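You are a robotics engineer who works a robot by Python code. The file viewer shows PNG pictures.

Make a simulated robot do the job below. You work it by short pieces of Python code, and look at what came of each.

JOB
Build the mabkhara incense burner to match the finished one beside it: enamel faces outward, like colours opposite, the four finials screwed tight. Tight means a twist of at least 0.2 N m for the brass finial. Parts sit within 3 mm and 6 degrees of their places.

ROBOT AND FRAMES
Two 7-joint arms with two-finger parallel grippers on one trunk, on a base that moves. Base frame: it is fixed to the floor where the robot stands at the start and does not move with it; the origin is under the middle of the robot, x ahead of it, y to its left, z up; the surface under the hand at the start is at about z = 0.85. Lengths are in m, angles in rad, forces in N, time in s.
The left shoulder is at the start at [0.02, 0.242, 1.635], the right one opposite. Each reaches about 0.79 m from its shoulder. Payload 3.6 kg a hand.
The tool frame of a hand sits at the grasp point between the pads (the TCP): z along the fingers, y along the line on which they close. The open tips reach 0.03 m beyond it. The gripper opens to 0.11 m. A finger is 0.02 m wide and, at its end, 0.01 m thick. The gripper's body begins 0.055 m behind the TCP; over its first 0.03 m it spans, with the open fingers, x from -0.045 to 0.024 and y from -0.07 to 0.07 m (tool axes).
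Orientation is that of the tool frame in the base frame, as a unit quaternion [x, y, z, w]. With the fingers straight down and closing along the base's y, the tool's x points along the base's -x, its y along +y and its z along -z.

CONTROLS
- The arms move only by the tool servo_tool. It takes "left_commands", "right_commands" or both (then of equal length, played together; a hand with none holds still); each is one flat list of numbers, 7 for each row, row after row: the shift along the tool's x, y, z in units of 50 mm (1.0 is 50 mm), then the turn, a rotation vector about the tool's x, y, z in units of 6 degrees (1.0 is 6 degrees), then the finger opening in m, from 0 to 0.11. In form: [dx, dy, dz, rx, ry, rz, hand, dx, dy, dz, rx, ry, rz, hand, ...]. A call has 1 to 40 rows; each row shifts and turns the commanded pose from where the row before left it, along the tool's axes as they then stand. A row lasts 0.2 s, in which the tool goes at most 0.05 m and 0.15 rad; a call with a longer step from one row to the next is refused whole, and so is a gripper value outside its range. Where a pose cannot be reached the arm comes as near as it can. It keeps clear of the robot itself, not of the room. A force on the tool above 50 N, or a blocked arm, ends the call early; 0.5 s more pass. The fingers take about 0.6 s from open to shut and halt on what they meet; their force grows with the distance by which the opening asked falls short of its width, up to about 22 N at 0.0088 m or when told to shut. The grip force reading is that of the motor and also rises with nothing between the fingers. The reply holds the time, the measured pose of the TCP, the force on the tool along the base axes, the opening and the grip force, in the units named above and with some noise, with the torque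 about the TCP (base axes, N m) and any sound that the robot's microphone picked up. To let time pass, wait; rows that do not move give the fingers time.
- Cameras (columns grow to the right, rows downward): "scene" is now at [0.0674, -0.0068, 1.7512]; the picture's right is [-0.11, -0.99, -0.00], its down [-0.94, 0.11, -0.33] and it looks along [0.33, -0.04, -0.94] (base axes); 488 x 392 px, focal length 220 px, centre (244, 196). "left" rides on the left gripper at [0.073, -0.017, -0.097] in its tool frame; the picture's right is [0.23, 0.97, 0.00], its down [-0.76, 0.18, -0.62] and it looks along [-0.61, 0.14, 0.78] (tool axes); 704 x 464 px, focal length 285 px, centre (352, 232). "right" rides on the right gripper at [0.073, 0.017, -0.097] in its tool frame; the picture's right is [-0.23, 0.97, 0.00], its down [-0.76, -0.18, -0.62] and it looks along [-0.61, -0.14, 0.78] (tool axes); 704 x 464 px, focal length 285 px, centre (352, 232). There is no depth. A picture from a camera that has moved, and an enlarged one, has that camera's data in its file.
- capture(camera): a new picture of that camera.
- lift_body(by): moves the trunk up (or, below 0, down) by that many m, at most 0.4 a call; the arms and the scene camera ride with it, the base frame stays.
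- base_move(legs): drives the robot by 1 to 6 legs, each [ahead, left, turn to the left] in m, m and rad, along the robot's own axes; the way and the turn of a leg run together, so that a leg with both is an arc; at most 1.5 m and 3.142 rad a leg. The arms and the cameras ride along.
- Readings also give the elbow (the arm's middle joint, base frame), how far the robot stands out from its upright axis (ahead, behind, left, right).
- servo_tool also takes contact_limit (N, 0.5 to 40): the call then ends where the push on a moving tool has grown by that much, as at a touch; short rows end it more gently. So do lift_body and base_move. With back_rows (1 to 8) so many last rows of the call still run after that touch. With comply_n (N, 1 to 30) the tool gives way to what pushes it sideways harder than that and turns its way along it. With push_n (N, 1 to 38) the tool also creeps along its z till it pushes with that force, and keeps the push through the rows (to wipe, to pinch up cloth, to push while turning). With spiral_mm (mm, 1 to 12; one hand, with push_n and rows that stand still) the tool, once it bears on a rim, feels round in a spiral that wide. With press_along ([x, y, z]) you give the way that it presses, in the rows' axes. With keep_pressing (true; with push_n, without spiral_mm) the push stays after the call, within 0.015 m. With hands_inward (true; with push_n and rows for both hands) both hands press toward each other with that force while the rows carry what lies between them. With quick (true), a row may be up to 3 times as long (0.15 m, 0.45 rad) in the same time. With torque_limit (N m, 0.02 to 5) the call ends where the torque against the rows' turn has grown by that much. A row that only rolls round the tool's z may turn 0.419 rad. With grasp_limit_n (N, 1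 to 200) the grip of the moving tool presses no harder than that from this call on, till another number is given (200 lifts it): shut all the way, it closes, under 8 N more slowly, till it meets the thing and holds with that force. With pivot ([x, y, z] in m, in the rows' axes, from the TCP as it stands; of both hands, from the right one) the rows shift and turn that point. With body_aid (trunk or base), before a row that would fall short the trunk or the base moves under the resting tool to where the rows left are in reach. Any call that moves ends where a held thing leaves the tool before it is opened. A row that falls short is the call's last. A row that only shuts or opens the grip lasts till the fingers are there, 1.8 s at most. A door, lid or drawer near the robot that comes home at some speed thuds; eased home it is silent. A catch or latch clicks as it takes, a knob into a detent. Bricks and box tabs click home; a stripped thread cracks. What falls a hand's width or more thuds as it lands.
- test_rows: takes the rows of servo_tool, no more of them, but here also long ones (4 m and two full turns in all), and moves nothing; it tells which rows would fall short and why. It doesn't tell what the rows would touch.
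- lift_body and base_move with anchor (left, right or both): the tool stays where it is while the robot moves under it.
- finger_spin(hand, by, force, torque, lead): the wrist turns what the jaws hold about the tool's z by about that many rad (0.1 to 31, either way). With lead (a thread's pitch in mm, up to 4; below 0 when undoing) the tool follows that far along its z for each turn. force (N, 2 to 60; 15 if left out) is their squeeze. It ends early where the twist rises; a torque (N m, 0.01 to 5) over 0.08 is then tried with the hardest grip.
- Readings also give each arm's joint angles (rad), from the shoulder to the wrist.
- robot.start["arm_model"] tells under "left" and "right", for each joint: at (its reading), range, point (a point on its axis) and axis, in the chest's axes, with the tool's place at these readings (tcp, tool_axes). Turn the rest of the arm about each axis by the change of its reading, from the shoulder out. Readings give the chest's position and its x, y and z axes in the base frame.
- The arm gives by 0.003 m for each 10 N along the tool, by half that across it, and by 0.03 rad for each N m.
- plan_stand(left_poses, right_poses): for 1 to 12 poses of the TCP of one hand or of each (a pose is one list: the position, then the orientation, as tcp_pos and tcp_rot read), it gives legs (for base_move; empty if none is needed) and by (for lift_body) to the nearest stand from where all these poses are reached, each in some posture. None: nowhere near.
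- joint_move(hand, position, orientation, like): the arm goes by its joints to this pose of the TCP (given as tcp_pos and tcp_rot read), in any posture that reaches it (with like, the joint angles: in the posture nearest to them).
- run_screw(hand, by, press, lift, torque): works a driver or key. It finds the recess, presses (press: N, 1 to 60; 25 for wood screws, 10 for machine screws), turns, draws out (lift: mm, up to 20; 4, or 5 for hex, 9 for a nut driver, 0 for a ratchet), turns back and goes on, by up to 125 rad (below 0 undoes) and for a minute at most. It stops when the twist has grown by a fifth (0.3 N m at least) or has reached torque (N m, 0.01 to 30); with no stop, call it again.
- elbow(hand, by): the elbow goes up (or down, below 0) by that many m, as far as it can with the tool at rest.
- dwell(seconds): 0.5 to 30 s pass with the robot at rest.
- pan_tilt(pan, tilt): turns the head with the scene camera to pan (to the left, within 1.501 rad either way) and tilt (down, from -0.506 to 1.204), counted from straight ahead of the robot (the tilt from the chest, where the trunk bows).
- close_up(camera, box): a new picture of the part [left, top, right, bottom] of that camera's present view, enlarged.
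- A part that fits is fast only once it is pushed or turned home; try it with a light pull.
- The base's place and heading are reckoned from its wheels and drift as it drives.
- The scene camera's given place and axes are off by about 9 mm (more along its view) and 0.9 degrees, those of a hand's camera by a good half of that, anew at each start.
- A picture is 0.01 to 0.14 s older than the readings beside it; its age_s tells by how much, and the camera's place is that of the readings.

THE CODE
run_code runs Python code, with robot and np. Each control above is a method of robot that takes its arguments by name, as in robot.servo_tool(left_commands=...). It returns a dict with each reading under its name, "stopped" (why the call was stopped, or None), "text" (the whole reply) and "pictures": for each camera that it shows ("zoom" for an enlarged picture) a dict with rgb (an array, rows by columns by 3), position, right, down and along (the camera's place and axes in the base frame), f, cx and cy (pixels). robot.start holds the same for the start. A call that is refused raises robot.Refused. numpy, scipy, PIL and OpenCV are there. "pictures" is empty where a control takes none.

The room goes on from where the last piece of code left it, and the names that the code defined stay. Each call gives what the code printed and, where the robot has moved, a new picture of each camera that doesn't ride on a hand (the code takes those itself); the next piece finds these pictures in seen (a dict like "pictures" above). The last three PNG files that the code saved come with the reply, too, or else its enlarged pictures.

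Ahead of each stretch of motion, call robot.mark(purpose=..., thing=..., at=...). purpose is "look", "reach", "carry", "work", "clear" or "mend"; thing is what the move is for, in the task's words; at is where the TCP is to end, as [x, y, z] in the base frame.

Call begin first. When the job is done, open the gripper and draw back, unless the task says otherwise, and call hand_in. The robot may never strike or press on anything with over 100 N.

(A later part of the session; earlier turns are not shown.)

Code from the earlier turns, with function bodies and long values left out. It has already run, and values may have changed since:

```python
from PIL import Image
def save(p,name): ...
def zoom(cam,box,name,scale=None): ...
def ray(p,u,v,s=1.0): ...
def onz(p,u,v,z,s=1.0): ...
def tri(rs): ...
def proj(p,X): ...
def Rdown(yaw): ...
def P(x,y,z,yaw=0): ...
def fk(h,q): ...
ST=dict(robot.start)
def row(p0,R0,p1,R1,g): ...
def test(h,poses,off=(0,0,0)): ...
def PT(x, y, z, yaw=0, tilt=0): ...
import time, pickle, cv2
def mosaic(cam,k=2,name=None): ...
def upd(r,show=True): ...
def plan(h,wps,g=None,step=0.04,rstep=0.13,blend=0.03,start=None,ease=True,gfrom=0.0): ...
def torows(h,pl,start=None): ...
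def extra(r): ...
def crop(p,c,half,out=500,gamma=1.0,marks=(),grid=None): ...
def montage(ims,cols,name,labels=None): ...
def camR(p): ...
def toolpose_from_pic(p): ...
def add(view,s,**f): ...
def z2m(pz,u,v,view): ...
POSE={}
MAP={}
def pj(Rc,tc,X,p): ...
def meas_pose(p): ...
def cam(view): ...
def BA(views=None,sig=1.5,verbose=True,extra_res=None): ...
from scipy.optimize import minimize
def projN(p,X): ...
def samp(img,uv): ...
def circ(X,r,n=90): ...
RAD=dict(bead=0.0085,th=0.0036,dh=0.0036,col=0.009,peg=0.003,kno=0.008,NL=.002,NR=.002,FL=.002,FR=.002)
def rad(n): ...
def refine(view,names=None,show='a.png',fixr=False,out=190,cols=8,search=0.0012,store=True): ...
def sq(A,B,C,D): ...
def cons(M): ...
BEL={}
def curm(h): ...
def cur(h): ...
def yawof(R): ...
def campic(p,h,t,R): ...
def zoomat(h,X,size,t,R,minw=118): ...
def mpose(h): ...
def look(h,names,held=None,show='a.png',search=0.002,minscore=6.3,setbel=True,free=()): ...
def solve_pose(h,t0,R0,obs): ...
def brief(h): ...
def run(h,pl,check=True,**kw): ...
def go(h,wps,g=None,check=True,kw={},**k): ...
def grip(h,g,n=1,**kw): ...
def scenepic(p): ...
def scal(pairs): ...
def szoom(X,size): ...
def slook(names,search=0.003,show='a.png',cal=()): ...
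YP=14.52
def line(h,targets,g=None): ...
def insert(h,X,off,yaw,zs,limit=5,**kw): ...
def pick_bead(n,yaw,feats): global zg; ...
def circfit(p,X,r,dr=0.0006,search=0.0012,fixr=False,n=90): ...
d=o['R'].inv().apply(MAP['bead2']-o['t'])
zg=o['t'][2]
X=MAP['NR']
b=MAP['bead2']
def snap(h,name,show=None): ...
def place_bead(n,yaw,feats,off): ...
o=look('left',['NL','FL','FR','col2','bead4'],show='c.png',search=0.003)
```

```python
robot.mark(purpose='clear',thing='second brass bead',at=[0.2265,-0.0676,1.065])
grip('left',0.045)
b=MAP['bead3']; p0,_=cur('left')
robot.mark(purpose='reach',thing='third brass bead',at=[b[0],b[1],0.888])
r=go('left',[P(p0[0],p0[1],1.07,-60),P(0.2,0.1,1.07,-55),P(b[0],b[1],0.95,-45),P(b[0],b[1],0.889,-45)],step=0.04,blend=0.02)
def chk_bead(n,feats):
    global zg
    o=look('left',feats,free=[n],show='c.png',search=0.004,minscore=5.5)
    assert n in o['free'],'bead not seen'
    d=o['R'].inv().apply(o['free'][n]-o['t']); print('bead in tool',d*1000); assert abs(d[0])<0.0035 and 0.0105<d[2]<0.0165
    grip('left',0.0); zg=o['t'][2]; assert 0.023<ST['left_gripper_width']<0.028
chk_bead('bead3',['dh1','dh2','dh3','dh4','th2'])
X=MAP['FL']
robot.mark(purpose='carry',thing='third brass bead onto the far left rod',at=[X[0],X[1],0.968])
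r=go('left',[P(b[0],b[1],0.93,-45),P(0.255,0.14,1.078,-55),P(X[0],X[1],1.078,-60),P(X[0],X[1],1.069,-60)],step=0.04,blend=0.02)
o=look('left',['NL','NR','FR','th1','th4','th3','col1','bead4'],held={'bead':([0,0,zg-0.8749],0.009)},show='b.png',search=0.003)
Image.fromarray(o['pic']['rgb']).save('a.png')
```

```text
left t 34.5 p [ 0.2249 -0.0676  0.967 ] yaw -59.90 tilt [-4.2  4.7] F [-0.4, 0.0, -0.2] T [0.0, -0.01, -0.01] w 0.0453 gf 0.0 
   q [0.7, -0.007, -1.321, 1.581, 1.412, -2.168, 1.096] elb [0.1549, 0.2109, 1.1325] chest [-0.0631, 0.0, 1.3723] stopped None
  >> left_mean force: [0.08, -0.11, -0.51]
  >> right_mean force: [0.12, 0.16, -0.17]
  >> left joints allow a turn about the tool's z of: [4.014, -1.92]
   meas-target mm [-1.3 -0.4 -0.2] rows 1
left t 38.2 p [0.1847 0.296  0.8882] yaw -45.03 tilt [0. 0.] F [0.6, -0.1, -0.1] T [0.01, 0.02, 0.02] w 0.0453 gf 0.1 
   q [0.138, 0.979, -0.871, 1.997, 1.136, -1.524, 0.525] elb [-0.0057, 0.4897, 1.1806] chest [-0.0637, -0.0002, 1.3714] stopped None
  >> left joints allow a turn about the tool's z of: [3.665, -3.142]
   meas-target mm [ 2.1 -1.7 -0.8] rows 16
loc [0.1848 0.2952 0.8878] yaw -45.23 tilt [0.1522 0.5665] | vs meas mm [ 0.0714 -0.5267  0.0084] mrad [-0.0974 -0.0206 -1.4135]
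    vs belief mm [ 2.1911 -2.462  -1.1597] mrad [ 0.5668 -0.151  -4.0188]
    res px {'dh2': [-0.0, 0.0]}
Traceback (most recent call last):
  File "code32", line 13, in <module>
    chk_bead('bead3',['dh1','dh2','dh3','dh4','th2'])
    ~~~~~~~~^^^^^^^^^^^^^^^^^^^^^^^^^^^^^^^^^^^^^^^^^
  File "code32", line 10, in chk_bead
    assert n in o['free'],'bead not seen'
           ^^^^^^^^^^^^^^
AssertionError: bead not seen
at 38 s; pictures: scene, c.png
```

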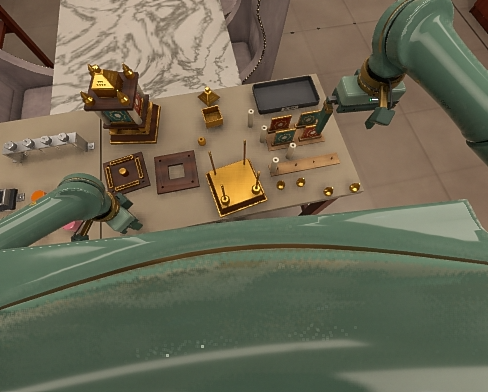

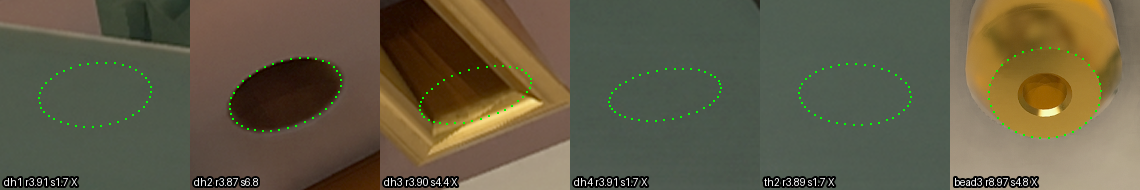

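```python
zg=cur('left')[0][2]
grip('left',0.0); assert 0.023<ST['left_gripper_width']<0.028
X=MAP['FL']; Xh=X-Rdown(np.radians(-60)).apply([0.0033,0,0])
robot.mark(purpose='carry',thing='third brass bead onto the far left rod',at=[X[0],X[1],0.968])
r=go('left',[P(b[0]+.002,b[1]-.002,0.93,-45),P(0.255,0.14,1.078,-55),P(Xh[0],Xh[1],1.078,-60),P(Xh[0],Xh[1],1.069,-60)],step=0.04,blend=0.02)
o=look('left',['NL','NR','FR','th1','th4','th3','bead4'],held={'bead':([0.003,0,zg-0.8749],0.009)},show='b.png',search=0.003)
Image.fromarray(o['pic']['rgb']).save('a.png')
```

```text
left t 39.2 p [0.1847 0.2956 0.8883] yaw -45.18 tilt [-0.8 -1.8] F [0.6, -0.7, 0.0] T [0.02, 0.03, -0.01] w 0.0246 gf 22.4 
   q [0.14, 0.979, -0.873, 1.997, 1.138, -1.525, 0.527] elb [-0.0045, 0.49, 1.1844] chest [-0.0637, -0.0003, 1.3714] stopped None
  >> left_mean force: [-0.13, -0.13, 0.01]
  >> right_mean force: [-0.16, 0.21, 0.0]
  >> left joints allow a turn about the tool's z of: [3.665, -3.142]
   meas-target mm [-0.1  0.4  0.5] rows 1
left t 41.9 p [0.2935 0.0441 1.0708] yaw -59.75 tilt [-0.3 -4.5] F [-0.5, 0.4, 0.2] T [0.01, 0.01, 0.02] w 0.0246 gf 21.7 
   q [0.934, 0.307, -1.175, 1.861, 1.876, -2.375, 1.183] elb [0.2015, 0.312, 1.1922] chest [-0.0634, 0.0009, 1.3731] stopped None
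  >> left joints allow a turn about the tool's z of: [4.363, -1.92]
   meas-target mm [-0.7  2.3  1.8] rows 11
loc [0.2926 0.0435 1.0707] yaw -59.96 tilt [ 2.9317 -6.4708] | vs meas mm [-0.7088 -0.4564 -0.0807] mrad [-2.8209 -2.5394 -4.3422]
    res px {'NL': [-0.2, -0.3], 'NR': [0.2, 0.1], 'th1': [-0.1, 0.4], 'th4': [0.1, 0.3], 'th3': [-0.1, -0.2]}
    held bead [ 2.683   0.123  12.9403] r 9.01
at 42 s; pictures: scene, b.png, a.png
```

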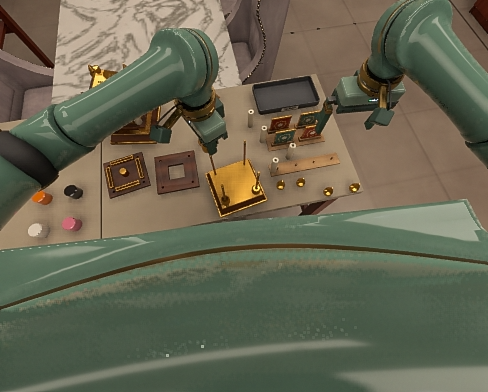

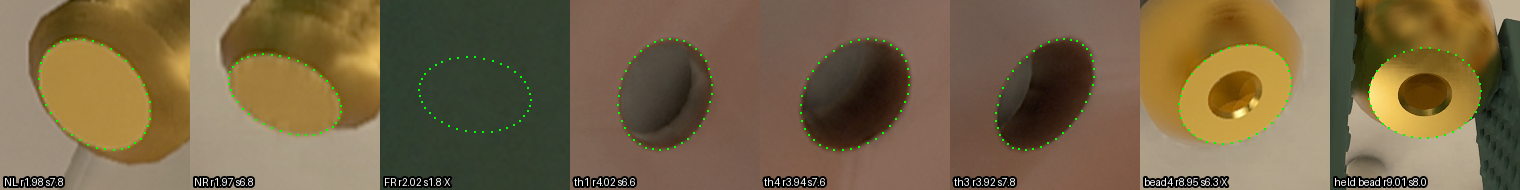

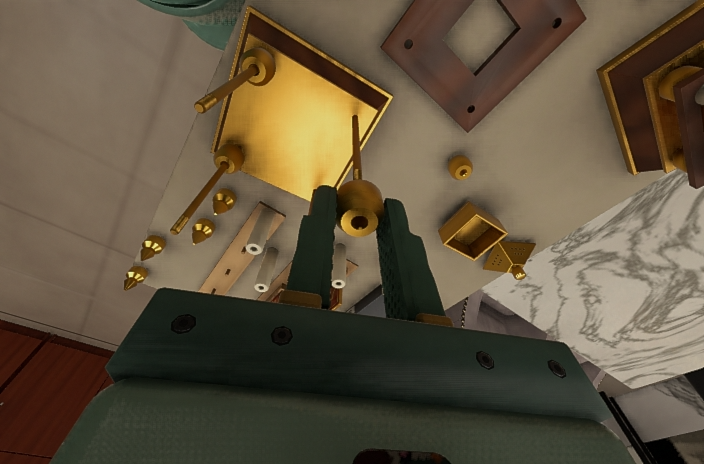

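```python
snap('left','L7')
r=place_bead('FL',-60,['NL','NR','th1','th4','th3','bead4'],o['held']['bead'])
assert ST['left_tcp_pos'][2]<0.975
robot.mark(purpose='clear',thing='third brass bead',at=[0.28,0.08,0.98])
grip('left',0.045)
b=MAP['bead4']; p0,_=cur('left')
robot.mark(purpose='reach',thing='fourth brass bead',at=[b[0],b[1],0.888])
r=go('left',[P(p0[0]-0.02,p0[1]+0.04,0.985,-60),P(0.33,0.115,0.99,-60),P(b[0],b[1],0.975,-60),P(b[0],b[1],0.889,-60)],step=0.035,blend=0.015)
o=look('left',['th1','th3','th4'],free=['bead4'],show='c.png',search=0.004,minscore=4.5)
print('bead in tool',o['R'].inv().apply(o['free']['bead4']-o['t'])*1000)
Image.fromarray(o['pic']['rgb']).save('a.png')
```

```text
left t 42.8 p [0.2931 0.0435 1.0588] yaw -59.75 tilt [ 0.7 -2.7] F [0.8, 0.4, -1.1] T [0.03, 0.0, 0.01] w 0.0246 gf 22.4 
   q [0.902, 0.3, -1.169, 1.843, 1.827, -2.358, 1.148] elb [0.1964, 0.3096, 1.1823] chest [-0.0632, 0.0006, 1.3731] stopped None
  >> left joints allow a turn about the tool's z of: [4.363, -1.92]
   meas-target mm [-0.7  1.2 -0.3] rows 2
loc [0.293  0.0435 1.0588] yaw -59.87 tilt [ 1.2286 -3.4686] | vs meas mm [-0.3705  0.2031 -0.6171] mrad [-0.7572 -0.1275 -2.6884]
    vs belief mm [-0.7835  1.1887 -0.3377] mrad [-3.47   -1.2246  2.3028]
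    res px {'NL': [0.1, -0.1], 'th1': [-0.1, 0.1], 'th4': [-0.1, 0.2], 'th3': [0.1, -0.1], 'bead4': [-0.1, -0.1]}
bead bottom - rod tip mm [-0.7437  1.058   3.6528]
left t 46.9 p [0.2933 0.0437 0.9698] yaw -60.26 tilt [-2.5  3.7] F [0.2, -4.2, 1.1] T [-0.07, 0.01, -0.01] w 0.0242 gf 20.9 
   q [0.684, 0.255, -1.115, 1.676, 1.452, -2.164, 0.833] elb [0.1544, 0.2948, 1.1336] chest [-0.0637, -0.0012, 1.3732] stopped None
  >> left joints allow a turn about the tool's z of: [3.84, -2.269]
   meas-target mm [-0.5  1.4  1.8] rows 4
left t 47.9 p [0.2942 0.0452 0.9706] yaw -60.26 tilt [-2.5  3.7] F [0.7, 0.0, -0.2] T [0.0, 0.01, 0.0] w 0.045 gf 0.1 
   q [0.686, 0.255, -1.115, 1.676, 1.454, -2.166, 0.833] elb [0.1534, 0.2977, 1.1354] chest [-0.0632, 0.0002, 1.3714] stopped None
  >> left_mean force: [-0.33, -0.95, -0.15]
  >> right_mean force: [0.14, 0.08, 0.08]
  >> left joints allow a turn about the tool's z of: [3.84, -2.269]
   meas-target mm [0.4 2.9 2.6] rows 1
left t 50.4 p [0.4284 0.0809 0.8865] yaw -59.59 tilt [-5.2  3. ] F [0.1, -0.3, 0.9] T [0.0, 0.0, -0.01] w 0.045 gf 0.0 
   q [0.857, 0.017, -1.03, 0.737, 1.18, -1.569, 0.04] elb [0.1946, 0.2236, 1.1677] chest [-0.0632, 0.0004, 1.3714] stopped None
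  >> left joints allow a turn about the tool's z of: [2.967, -3.142]
   meas-target mm [ 0.8 -1.6 -2.5] rows 10
loc [0.4297 0.0804 0.8863] yaw -59.79 tilt [-4.4918  3.3051] | vs meas mm [ 0.8226 -0.0395  0.0677] mrad [ 0.0192 -0.1143 -0.9186]
    res px {'th4': [0.0, 0.0]}
    bead4 [0.4277 0.0825 0.8749] moved mm [0.0683 0.0232 0.    ]
bead in tool [ 2.8091 -0.685  11.4008]
at 50 s; pictures: scene, b.png, c.png, a.png
```

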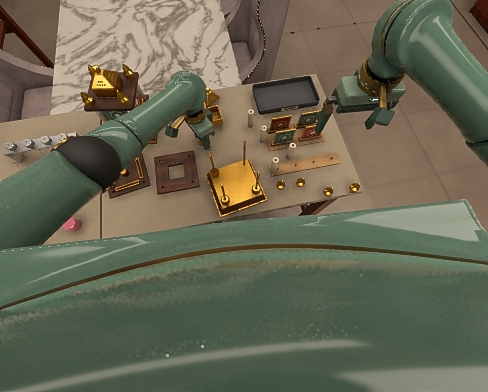

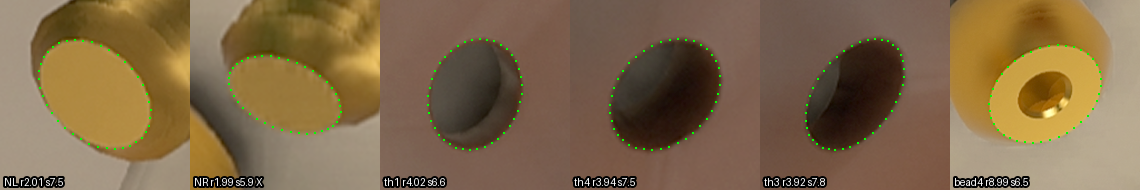

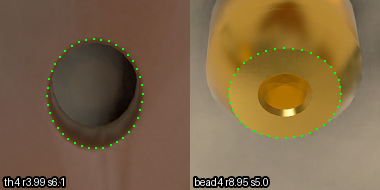

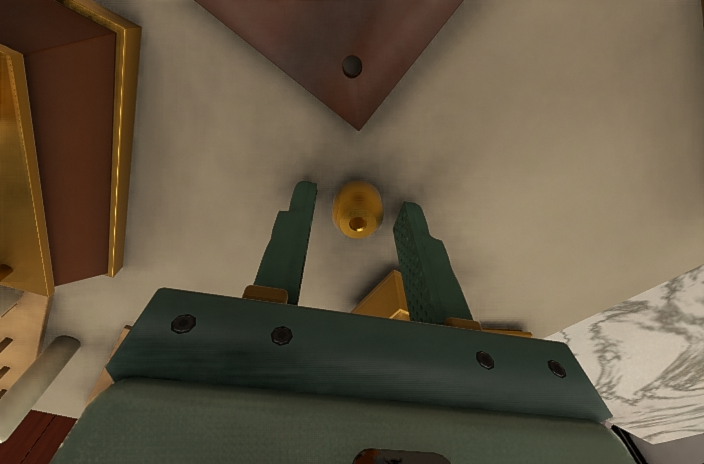

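```python
zg=cur('left')[0][2]; p0,_=cur('left')
grip('left',0.0); assert 0.023<ST['left_gripper_width']<0.028
X=MAP['FR']; Xh=X-Rdown(np.radians(-60)).apply([0.0028,0,0])
robot.mark(purpose='carry',thing='fourth brass bead onto the far right rod',at=[X[0],X[1],0.968])
r=go('left',[P(p0[0],p0[1],0.96,-60),P(0.39,0.03,1.076,-60),P(Xh[0],Xh[1],1.076,-60),P(Xh[0],Xh[1],1.067,-60)],step=0.04,blend=0.02)
o=look('left',['NL','NR','FL','th1','th4','col1','col2'],held={'bead':([0.003,0,zg-0.8749],0.009)},show='c.png',search=0.003)
pL8=snap('left','L8','a.png')
```

```text
left t 51.2 p [0.4282 0.0807 0.8867] yaw -60.00 tilt [2.  3.5] F [-0.8, -0.2, -0.6] T [-0.01, -0.01, 0.0] w 0.025 gf 21.5 
   q [0.853, 0.024, -1.031, 0.75, 1.176, -1.569, 0.047] elb [0.194, 0.2262, 1.1702] chest [-0.063, 0.0002, 1.3714] stopped None
  >> left_mean force: [-0.23, 0.08, 0.25]
  >> right_mean force: [0.0, -0.05, -0.14]
  >> left joints allow a turn about the tool's z of: [2.967, -3.142]
   meas-target mm [-1.5  0.3  0.4] rows 1
left t 53.6 p [ 0.3155 -0.0467  1.0672] yaw -59.75 tilt [ 0.7 -2.7] F [-0.4, 0.2, -0.2] T [-0.01, 0.0, -0.03] w 0.025 gf 21.8 
   q [0.949, 0.002, -1.157, 1.529, 1.751, -2.372, 1.121] elb [0.2101, 0.2156, 1.19] chest [-0.0629, 0.0004, 1.3709] stopped None
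  >> left joints allow a turn about the tool's z of: [4.189, -1.92]
   meas-target mm [-1.6  0.2  0.2] rows 10
loc [ 0.3153 -0.0467  1.0662] yaw -59.82 tilt [1.263  1.4361] | vs meas mm [-0.2413  0.1397 -0.558 ] mrad [ 4.3893  0.9143 -0.8361]
    vs belief mm [-1.7637  0.1731 -0.778 ] mrad [ 1.4341 -1.2652  3.1867]
    res px {'NR': [0.0, -0.1], 'FL': [-0.1, 0.2], 'th4': [0.2, -0.2], 'col2': [-0.1, -0.2]}
    held bead [ 1.5385  0.3158 11.3677] r 9.11
at 54 s; pictures: scene, c.png, a.png
```

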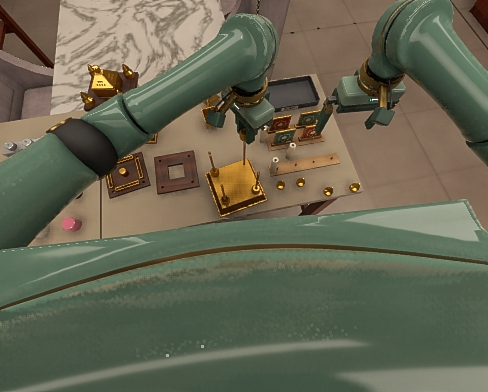

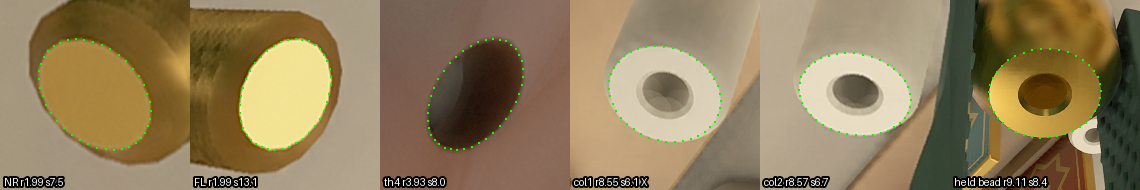

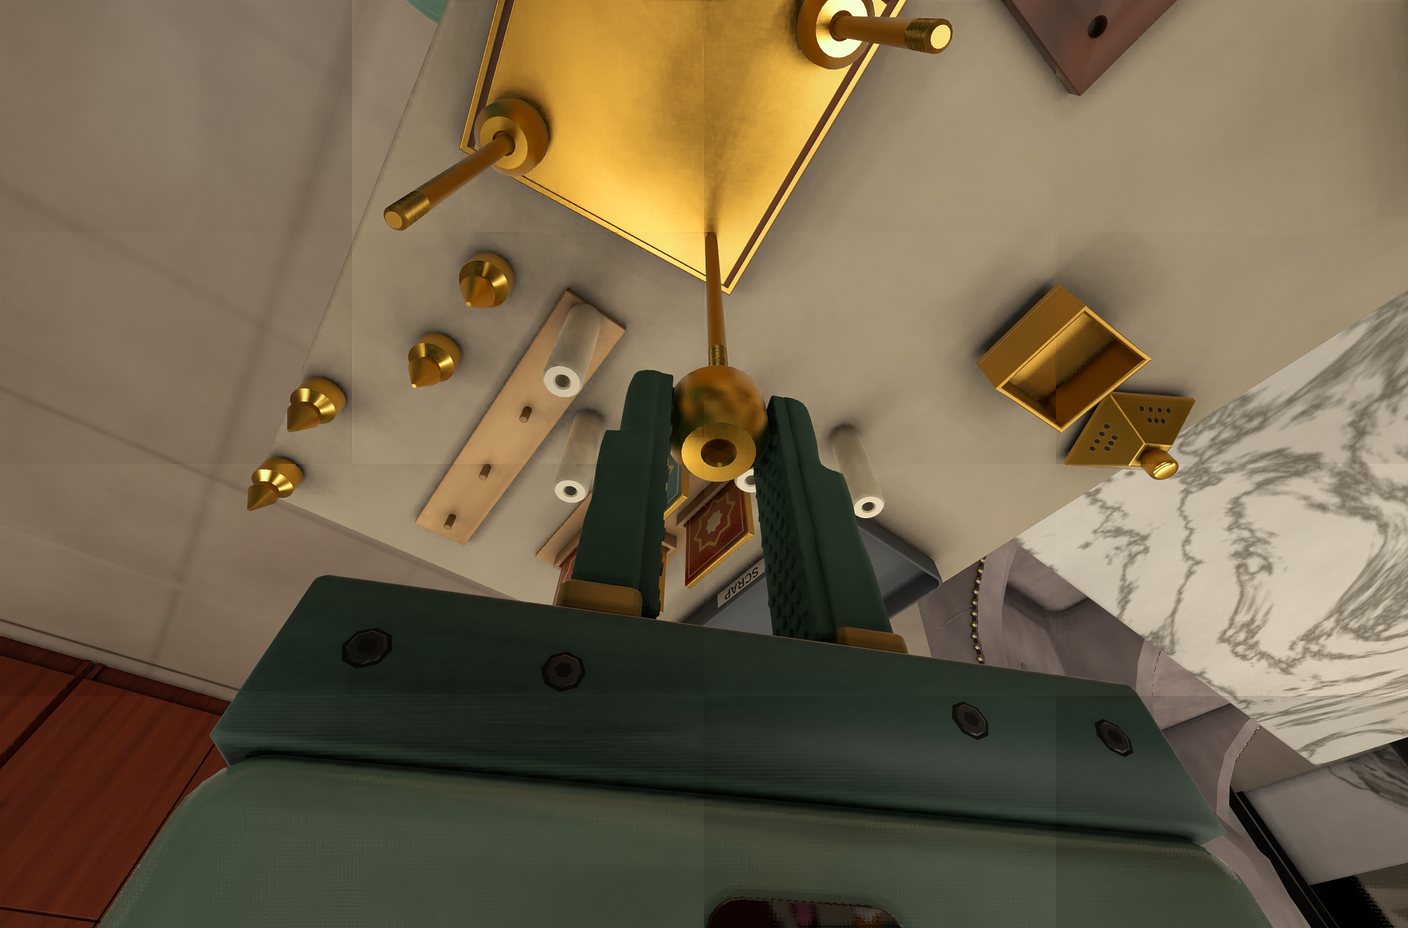

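```python
r=place_bead('FR',-60,['NR','FL','th4','col1','col2'],[0.0018,0.0003])
assert ST['left_tcp_pos'][2]<0.975
robot.mark(purpose='clear',thing='fourth brass bead',at=[0.3157,-0.0445,1.07])
grip('left',0.04)
k=np.mean([MAP['dh%d'%i] for i in (1,2,3,4)],axis=0); print('deck centre',k)
p0,_=cur('left')
YD=14.43
print(test('left',[P(p0[0],p0[1],1.07,-60),P(0.3,0.12,1.07,-40),P(k[0],k[1],0.97,YD),P(k[0],k[1],0.893,YD),P(k[0],k[1],0.97,YD),P(.3,.15,1.08,YD),P(.2596,-.0115,1.08,YD),P(.2596,-.0115,.955,YD)])['text'])
print(test('left',[P(p0[0],p0[1],1.07,-60),P(0.3,0.12,1.07,-70),P(k[0],k[1],0.97,YD-90),P(k[0],k[1],0.893,YD-90),P(k[0],k[1],0.97,YD-90),P(.3,.15,1.08,YD-90),P(.2596,-.0115,1.08,YD-90),P(.2596,-.0115,.955,YD-90)])['text'])
Image.fromarray(cam('L7')['rgb']).resize((1408,928),Image.LANCZOS).save('a.png')
zs=zoom('scene',[80,50,230,200],'b.png',2.5)
```

```text
left t 54.4 p [ 0.3151 -0.0466  1.0559] yaw -60.16 tilt [ 1.7 -1. ] F [0.5, -0.5, -0.1] T [-0.04, 0.0, -0.02] w 0.025 gf 21.7 
   q [0.929, 0.002, -1.155, 1.517, 1.714, -2.353, 1.082] elb [0.2096, 0.2165, 1.185] chest [-0.0631, 0.0002, 1.371] stopped None
  >> left joints allow a turn about the tool's z of: [4.014, -1.92]
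   meas-target mm [-1.2 -0.4 -1.7] rows 2
loc [ 0.315  -0.0468  1.057 ] yaw -60.38 tilt [ 3.2846 -2.5425] | vs meas mm [-0.7365 -1.19    0.5872] mrad [-0.9138 -0.8593 -3.1756]
    vs belief mm [-1.3321 -0.6235 -0.5338] mrad [-2.5316 -3.293  -6.5778]
    res px {'NR': [0.0, -0.1], 'FL': [-0.1, 0.0], 'th4': [0.1, -0.0], 'col2': [-0.2, 0.3]}
bead bottom - rod tip mm [-1.205  -0.709   3.4601]
left t 58.4 p [ 0.3159 -0.0472  0.9692] yaw -59.75 tilt [ 1.5 -5.5] F [1.6, -2.5, 1.3] T [-0.02, -0.02, -0.01] w 0.025 gf 22.1 
   q [0.787, -0.019, -1.175, 1.344, 1.375, -2.059, 0.789] elb [0.1793, 0.2086, 1.1512] chest [-0.063, -0.0002, 1.371] stopped None
  >> left joints allow a turn about the tool's z of: [3.665, -2.269]
   meas-target mm [-0.4 -1.   1.2] rows 4
left t 58.9 p [ 0.3161 -0.0452  0.9684] yaw -59.75 tilt [ 1.5 -5.5] F [0.5, -0.3, 0.4] T [-0.03, -0.01, -0.02] w 0.0398 gf 0.1 
   q [0.785, -0.016, -1.175, 1.346, 1.374, -2.059, 0.789] elb [0.1767, 0.2093, 1.1522] chest [-0.0632, 0.0004, 1.371] stopped None
  >> left_mean force: [0.33, -0.92, 0.24]
  >> right_mean force: [0.25, 0.3, -0.17]
  >> left joints allow a turn about the tool's z of: [3.665, -2.269]
   meas-target mm [-0.2  1.   0.4] rows 1
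deck centre [0.3396 0.3253 0.857 ]
every row is in reach
every row is in reach
at 59 s; pictures: scene, a.png, b.png
```

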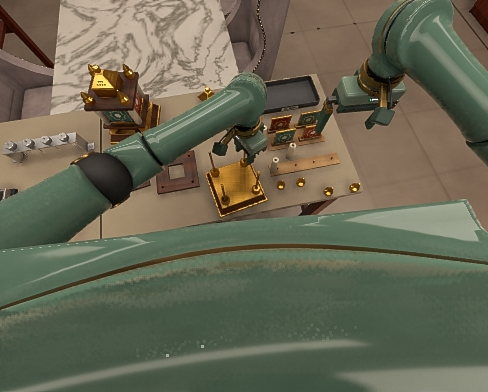

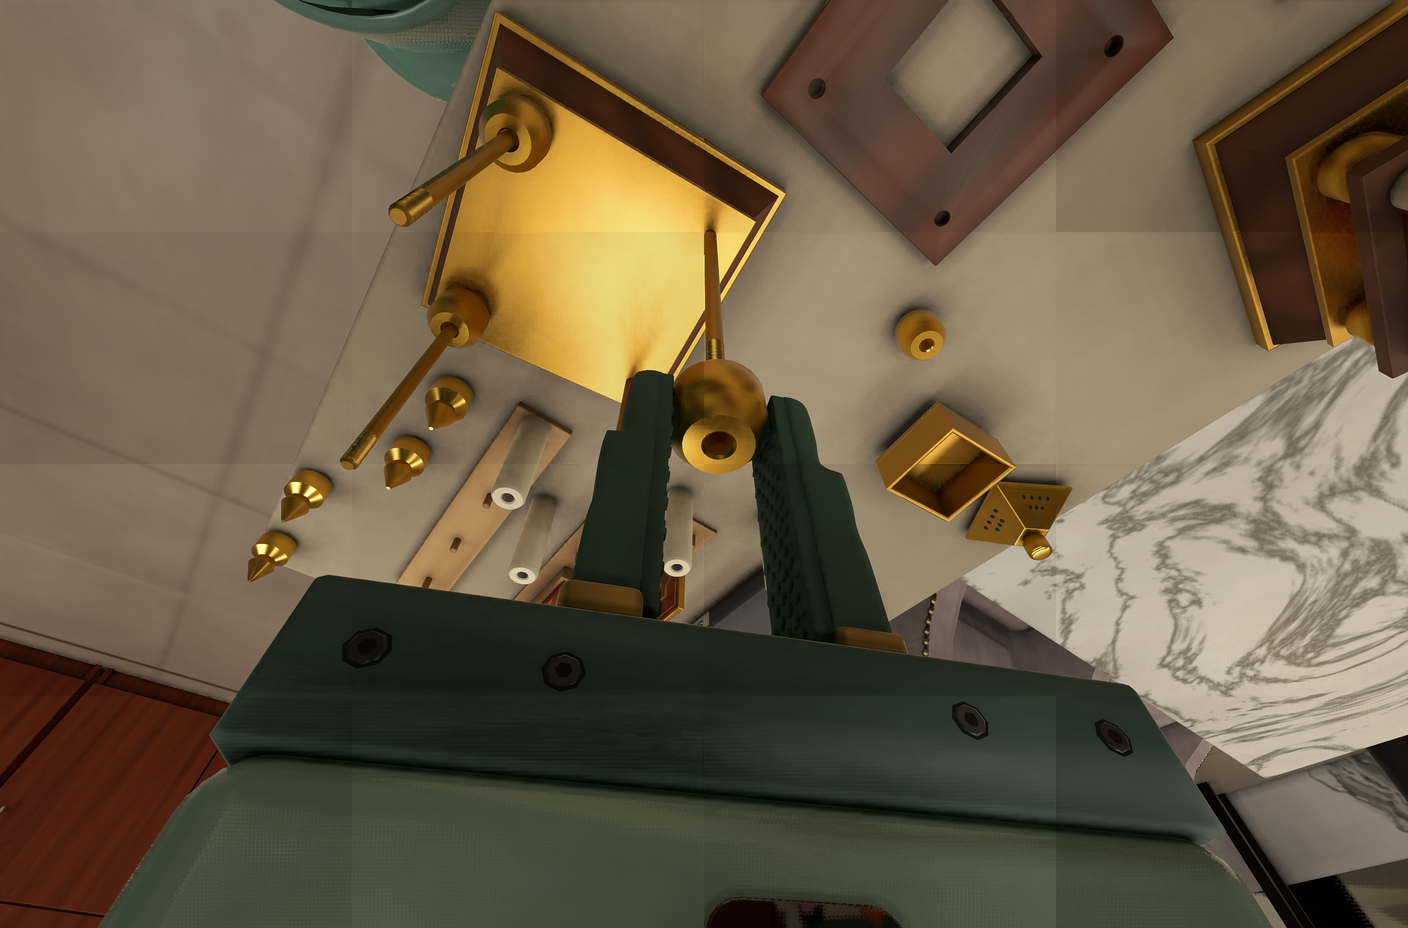

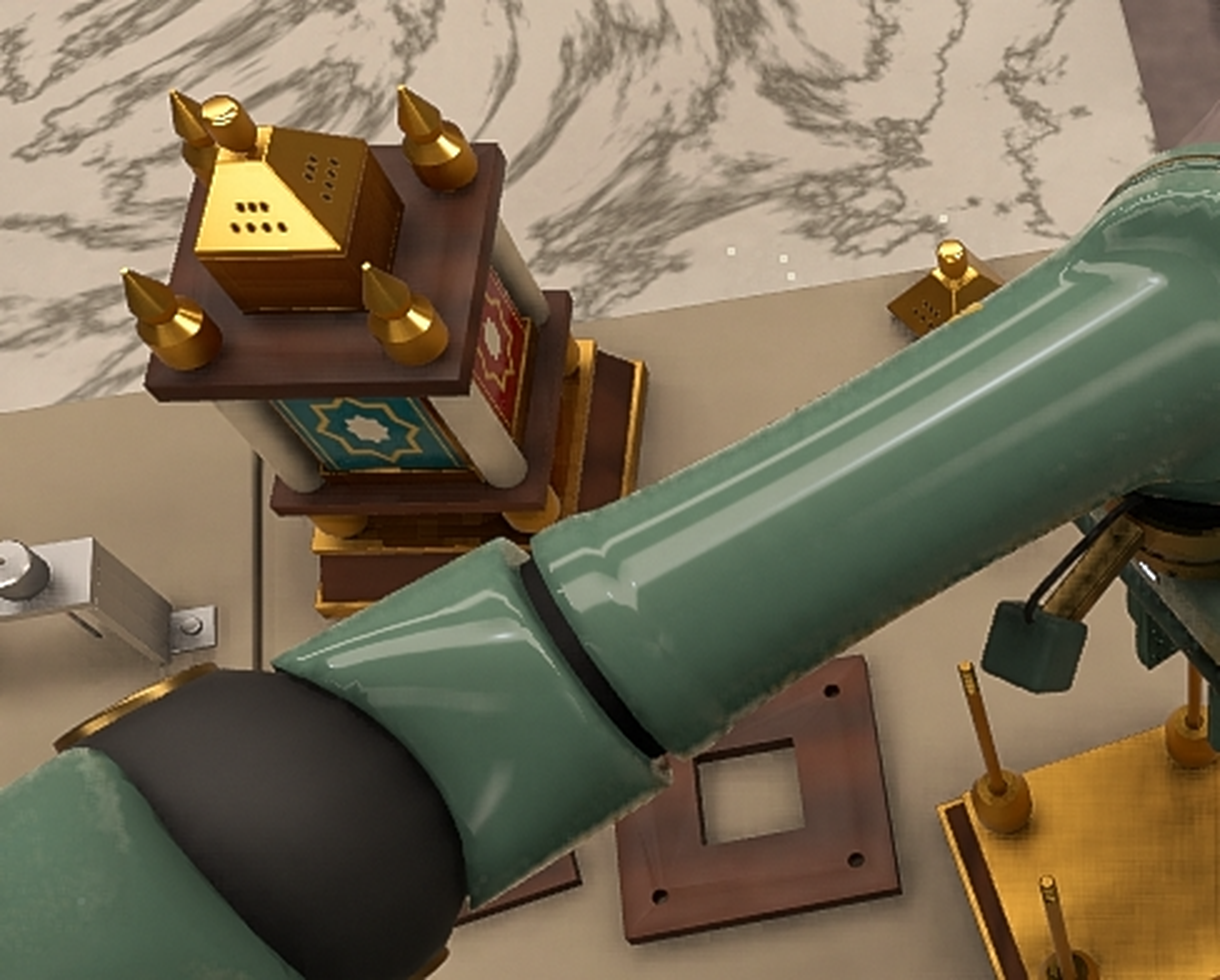

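```python
sp=scenepic(zs)
def T(**v):
    rs=[]
    for k,uv in v.items():
        rs.append(ray(sp,*uv,2.5) if k=='S' else ray(cam(k),*uv,0.5))
    return tri(rs)
print('plinth top NL',T(L7=(497,68),L2=(478,282),L3=(413,365)))
print('plinth top FL',T(L7=(754,222),L2=(632,417),L3=(618,516)))
print('plinth rim NL',T(L7=(498,13),L2=(490,231),L3=(430,293)))
print('model fin tip',T(S=(124,270),L2=(1293,646)))
print('model top plate NL',T(S=(146,386),L2=(1274,547)))
print('model top plate NR',T(S=(470,379),L2=(1017,606)))
print('model knob',T(S=(221,108),L2=(1215,763)))
print('model deck NL',T(S=(270,505),L2=(1169,460)))
print('model cup top NL',T(S=(197,254),L2=(1234,652)))
print('cup',T(L7=(954,429),L8=(1087,306)),T(L7=(1015,466),L8=(1151,360)),T(L7=(950,520),L8=(1062,432)),T(L7=(886,485),L8=(996,390)))
print('cup bottom',T(L7=(937,402),L8=(1059,285)),T(L7=(877,463),L8=(978,361)))
print('lid',T(L7=(1070,486),L8=(1195,398)),T(L7=(965,540),L8=(1065,464)),T(L7=(1040,550),L8=(1162,468)))
print('col3',T(L7=(677,567),L8=(748,480)),'col4',onz(cam('L8'),868,506,0.921,0.5))
print('fins',T(L7=(431,428),L8=(469,304)),T(L7=(388,487),L8=(413,385)),T(L7=(284,520),L8=(289,430)),T(L7=(249,579),L8=(249,508)))
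ims=[crop(cam('L2'),(2250,1150),420,750,gamma=.8),crop(cam('L3'),(2350,1350),460,750,gamma=.8)]
montage(ims,2,'a.png')
```

```text
plinth top NL (array([0.1844, 0.0329, 0.8876]), [0.0006, 0.0003, 0.0006])
plinth top FL (array([0.3043, 0.0632, 0.8867]), [0.0005, 0.0005, 0.0004])
plinth rim NL (array([0.1685, 0.0416, 0.8524]), [0.0004, 0.0005, 0.0003])
model fin tip (array([0.4836, 0.3527, 1.0467]), [0.0001, 0.0001])
model top plate NL (array([0.4715, 0.3746, 0.9998]), [0.0004, 0.0004])
model top plate NR (array([0.4638, 0.2442, 0.9976]), [0.0011, 0.0011])
model knob (array([0.5282, 0.3033, 1.0752]), [0.0, 0.0])
model deck NL (array([0.4676, 0.3678, 0.9247]), [0.0002, 0.0002])
model cup top NL (array([0.5031, 0.3363, 1.0337]), [0.0005, 0.0005])
cup (array([0.4777, 0.0639, 0.8896]), [0.0, 0.0]) (array([0.5351, 0.0748, 0.8874]), [0.0008, 0.0008]) (array([0.5497, 0.0193, 0.8848]), [0.0004, 0.0004]) (array([0.4946, 0.0065, 0.8814]), [0.0015, 0.0015])
cup bottom (array([0.4772, 0.0637, 0.8608]), [0.0006, 0.0006]) (array([0.4841, 0.0091, 0.8666]), [0.0007, 0.0007])
lid (array([0.613 , 0.0901, 0.8587]), [0.0008, 0.0008]) (array([0.6012, 0.0091, 0.863 ]), [0.0001, 0.0001]) (array([0.6144, 0.0496, 0.8925]), [0.0001, 0.0001])
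col3 (array([ 0.4195, -0.1213,  0.9149]), [0.0007, 0.0007]) col4 [ 0.4804 -0.0837  0.921 ]
fins (array([ 0.2483, -0.1511,  0.8893]), [0.0003, 0.0003]) (array([ 0.2497, -0.2155,  0.8881]), [0.0001, 0.0001]) (array([ 0.2105, -0.2962,  0.8862]), [0.0003, 0.0003]) (array([ 0.2134, -0.3818,  0.8846]), [0.0002, 0.0002])
at 59 s; pictures: a.png
```

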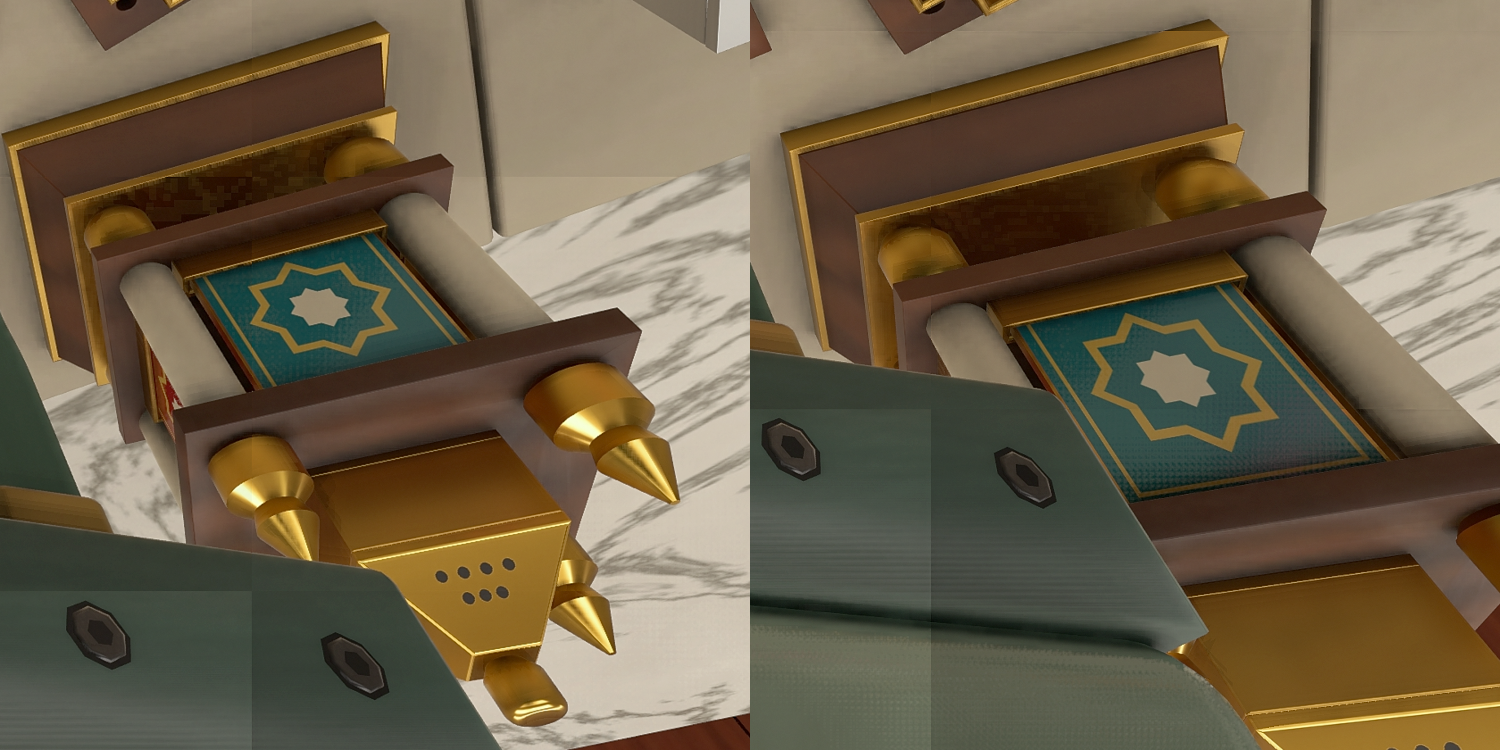

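```python
p0,_=cur('left'); RD=Rdown(np.radians(YD)); kg=k+RD.apply([0.004,0,0])
robot.mark(purpose='reach',thing='slotted deck (by its knob)',at=[kg[0],kg[1],0.893])
r=go('left',[P(p0[0],p0[1],1.072,-60),P(0.3,0.12,1.068,-30),P(kg[0],kg[1],0.98,YD),P(kg[0],kg[1],0.925,YD)],g=0.036,step=0.04,blend=0.02)
o=look('left',['dh1','dh2','dh3','dh4','th2','th3','th1'],show='b.png',search=0.003)
pL9=snap('left','L9','a.png')
res=slook(['NL','NR','FL','FR','th1','th4','col1','col2'],cal=['th1','th4','col1','col2'],show='c.png')
```

```text
left t 62.7 p [0.3334 0.3257 0.9256] yaw 14.70 tilt [ 0.3 -2. ] F [-0.2, -0.7, 0.0] T [-0.02, 0.04, 0.01] w 0.0361 gf 0.1 
   q [0.489, 0.792, -0.78, 1.587, 1.412, -1.733, 1.323] elb [0.0744, 0.4491, 1.1717] chest [-0.0632, 0.0005, 1.3714] stopped None
  >> left joints allow a turn about the tool's z of: [4.363, -1.745]
   meas-target mm [-2.3  1.4  0.6] rows 16
loc [0.334  0.3253 0.9253] yaw 14.70 tilt [ 0.9891 -0.7125] | vs meas mm [-0.7516 -0.6031 -0.0165] mrad [ 0.9145 -0.3465 -0.8169]
    vs belief mm [-1.714   1.0281  0.3454] mrad [-0.7149 -0.9874  4.7749]
    res px {'dh1': [-0.1, -0.3], 'dh4': [-0.3, 0.5], 'th3': [0.4, -0.1]}
scene corr [-2.8788  6.9944 -4.2027 -2.5348 -2.2053  0.2713] res mrad [-0.09 -0.04  0.09  0.08 -0.06 -0.02  0.06 -0.02]
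NL [0.203  0.0214 1.0183] diff mm [-0.5 -0.2  0. ] s 10.3
NR [ 0.2261 -0.0676  1.0183] diff mm [-0.4 -0.   0. ] s 10.2
FL [0.2921 0.0445 1.0183] diff mm [-0.5 -0.1  0. ] s 8.2
FR [ 0.3152 -0.0445  1.0183] diff mm [-0.5  0.   0. ] s 8.2
th1 [0.2896 0.1188 0.8588] diff mm [-0.  -0.1  0. ] s 8.9
th4 [0.3813 0.1275 0.8588] diff mm [0.1 0.1 0. ] s 10.0
col1 [ 0.301  -0.1332  0.9271] diff mm [-0. -0.  0.] s 7.2
col2 [ 0.3468 -0.1931  0.9211] diff mm [-0.  0.  0.] s 8.4
at 63 s; pictures: scene, b.png, a.png, c.png
```

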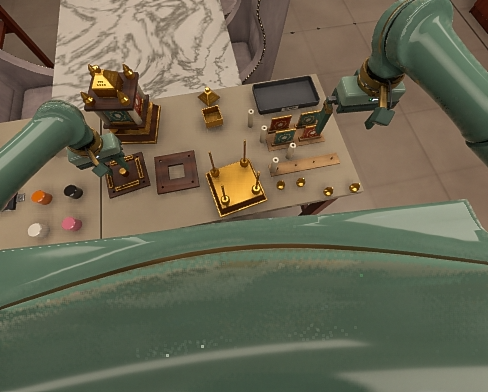

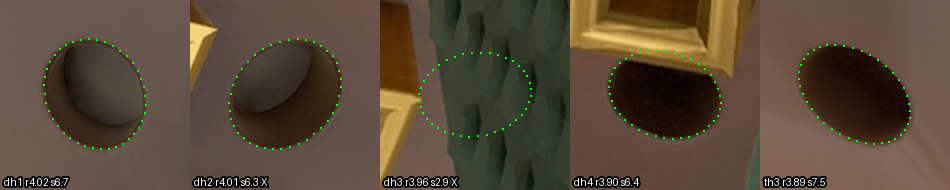

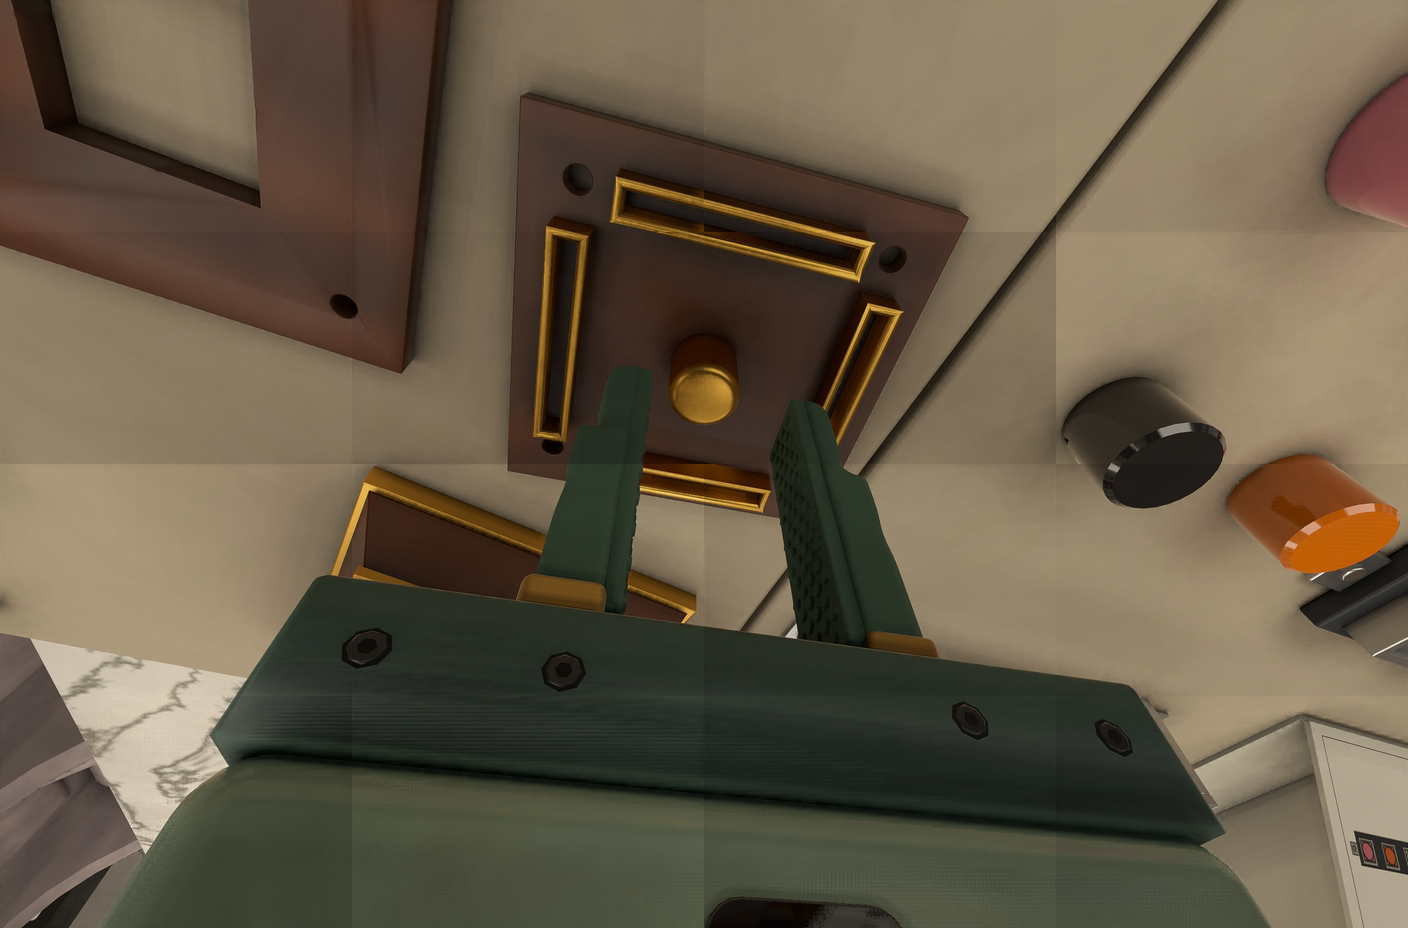

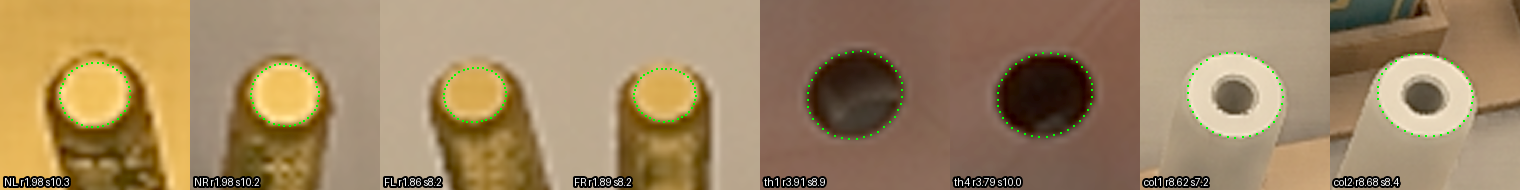

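```python
RAD.update(th=0.00395,dh=0.00395)
r=go('left',[P(kg[0],kg[1],0.893,YD)],step=0.02)
grip('left',0.0)
o=look('left',['dh1','dh2','dh4','th3'],show='c.png',search=0.003,minscore=5.5)
dz=o['t'][2]-0.857; print('deck top in tool z',dz)
C=np.mean([MAP[n] for n in ('NL','NR','FR','FL')],axis=0); print(C)
HT={n:o['R'].inv().apply(MAP[n]-o['t']) for n in ('dh1','dh2','dh3','dh4')}; print(HT)
assert 0.017<ST['left_gripper_width']<0.024
Cg=C+RD.apply([0.004,0,0]); zh=1.0183+0.008+dz
robot.mark(purpose='carry',thing='slotted deck onto the four rods',at=[Cg[0],Cg[1],0.957])
r=go('left',[P(kg[0],kg[1],0.94,YD),P(0.31,0.23,1.06,YD),P(0.29,0.15,zh+0.025,YD),P(Cg[0],Cg[1],zh+0.025,YP),P(Cg[0],Cg[1],zh+0.014,YP)],step=0.035,blend=0.02)
o=look('left',['th2','th3','th1','col1','col2'],held={n:(HT[n],0.004) for n in ('dh1','dh2','dh4')},show='b.png',search=0.003,minscore=5.5)
pL10=snap('left','L10','a.png')
```

```text
left t 63.8 p [0.3355 0.3241 0.8945] yaw 14.36 tilt [ 0.3 -2. ] F [0.8, 0.8, -0.5] T [0.01, 0.0, -0.01] w 0.0361 gf 0.1 
   q [0.471, 0.74, -0.791, 1.484, 1.34, -1.648, 1.237] elb [0.0771, 0.4356, 1.1591] chest [-0.0632, 0.0004, 1.3714] stopped None
  >> left joints allow a turn about the tool's z of: [4.189, -1.745]
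   meas-target mm [-0.2 -0.2  1.5] rows 3
left t 64.3 p [0.3356 0.3244 0.8941] yaw 14.36 tilt [ 0.3 -2. ] F [-0.9, 1.1, 0.4] T [0.0, -0.05, 0.01] w 0.021 gf 21.7 
   q [0.473, 0.74, -0.791, 1.482, 1.339, -1.648, 1.236] elb [0.0783, 0.4374, 1.1582] chest [-0.0632, 0.0006, 1.3714] stopped None
  >> left_mean force: [0.36, 0.26, 0.14]
  >> right_mean force: [0.19, -0.13, -0.16]
  >> left joints allow a turn about the tool's z of: [4.189, -1.745]
   meas-target mm [-0.1  0.1  1.1] rows 1
loc [0.3351 0.3242 0.8942] yaw 14.23 tilt [-0.9431 -1.7249] | vs meas mm [-0.4397 -0.5471 -0.272 ] mrad [ 0.1547 -0.0112 -1.8369]
    vs belief mm [-0.5597 -0.0708  1.2259] mrad [-1.7265  0.9401 -3.4392]
    res px {'dh1': [-0.0, -0.3], 'dh2': [-0.1, 0.1], 'th3': [0.1, 0.1]}
deck top in tool z 0.03722594454366912
[ 0.2595 -0.0115  1.0183]
{'dh1': array([ 0.0412, -0.0461,  0.0374]), 'dh2': array([0.0415, 0.0458, 0.0373]), 'dh3': array([-0.0504,  0.0461,  0.0371]), 'dh4': array([-0.0508, -0.0458,  0.0372])}
left t 67.8 p [ 0.2564 -0.0123  1.077 ] yaw 14.70 tilt [ 0.3 -2. ] F [-0.5, 0.3, -2.2] T [-0.02, 0.03, 0.01] w 0.021 gf 22.3 
   q [1.03, 0.175, -1.328, 1.854, 1.894, -2.307, 2.642] elb [0.2197, 0.2686, 1.2058] chest [-0.063, 0.0006, 1.371] stopped None
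  >> left joints allow a turn about the tool's z of: [5.76, -0.349]
   meas-target mm [ 0.7  0.2 -0.5] rows 15
loc [ 0.2569 -0.0132  1.077 ] yaw 14.64 tilt [ 0.9354 -2.1105] | vs meas mm [ 0.1027 -0.5833 -0.0985] mrad [-0.2665 -0.362  -2.1241]
    vs belief mm [ 1.2357 -0.7628 -0.5244] mrad [-2.1114 -0.9333  2.0147]
    res px {'th2': [-0.1, 0.0], 'th3': [-0.0, 0.0], 'col1': [-0.1, -0.2], 'col2': [0.1, 0.1]}
    held dh1 [ 41.0841 -46.241   37.4321] r 3.92
    held dh2 [41.5915 45.7873 37.2781] r 3.94
    held dh4 [-50.6311 -45.7026  37.2373] r 4.04
at 68 s; pictures: scene, c.png, b.png, a.png
```

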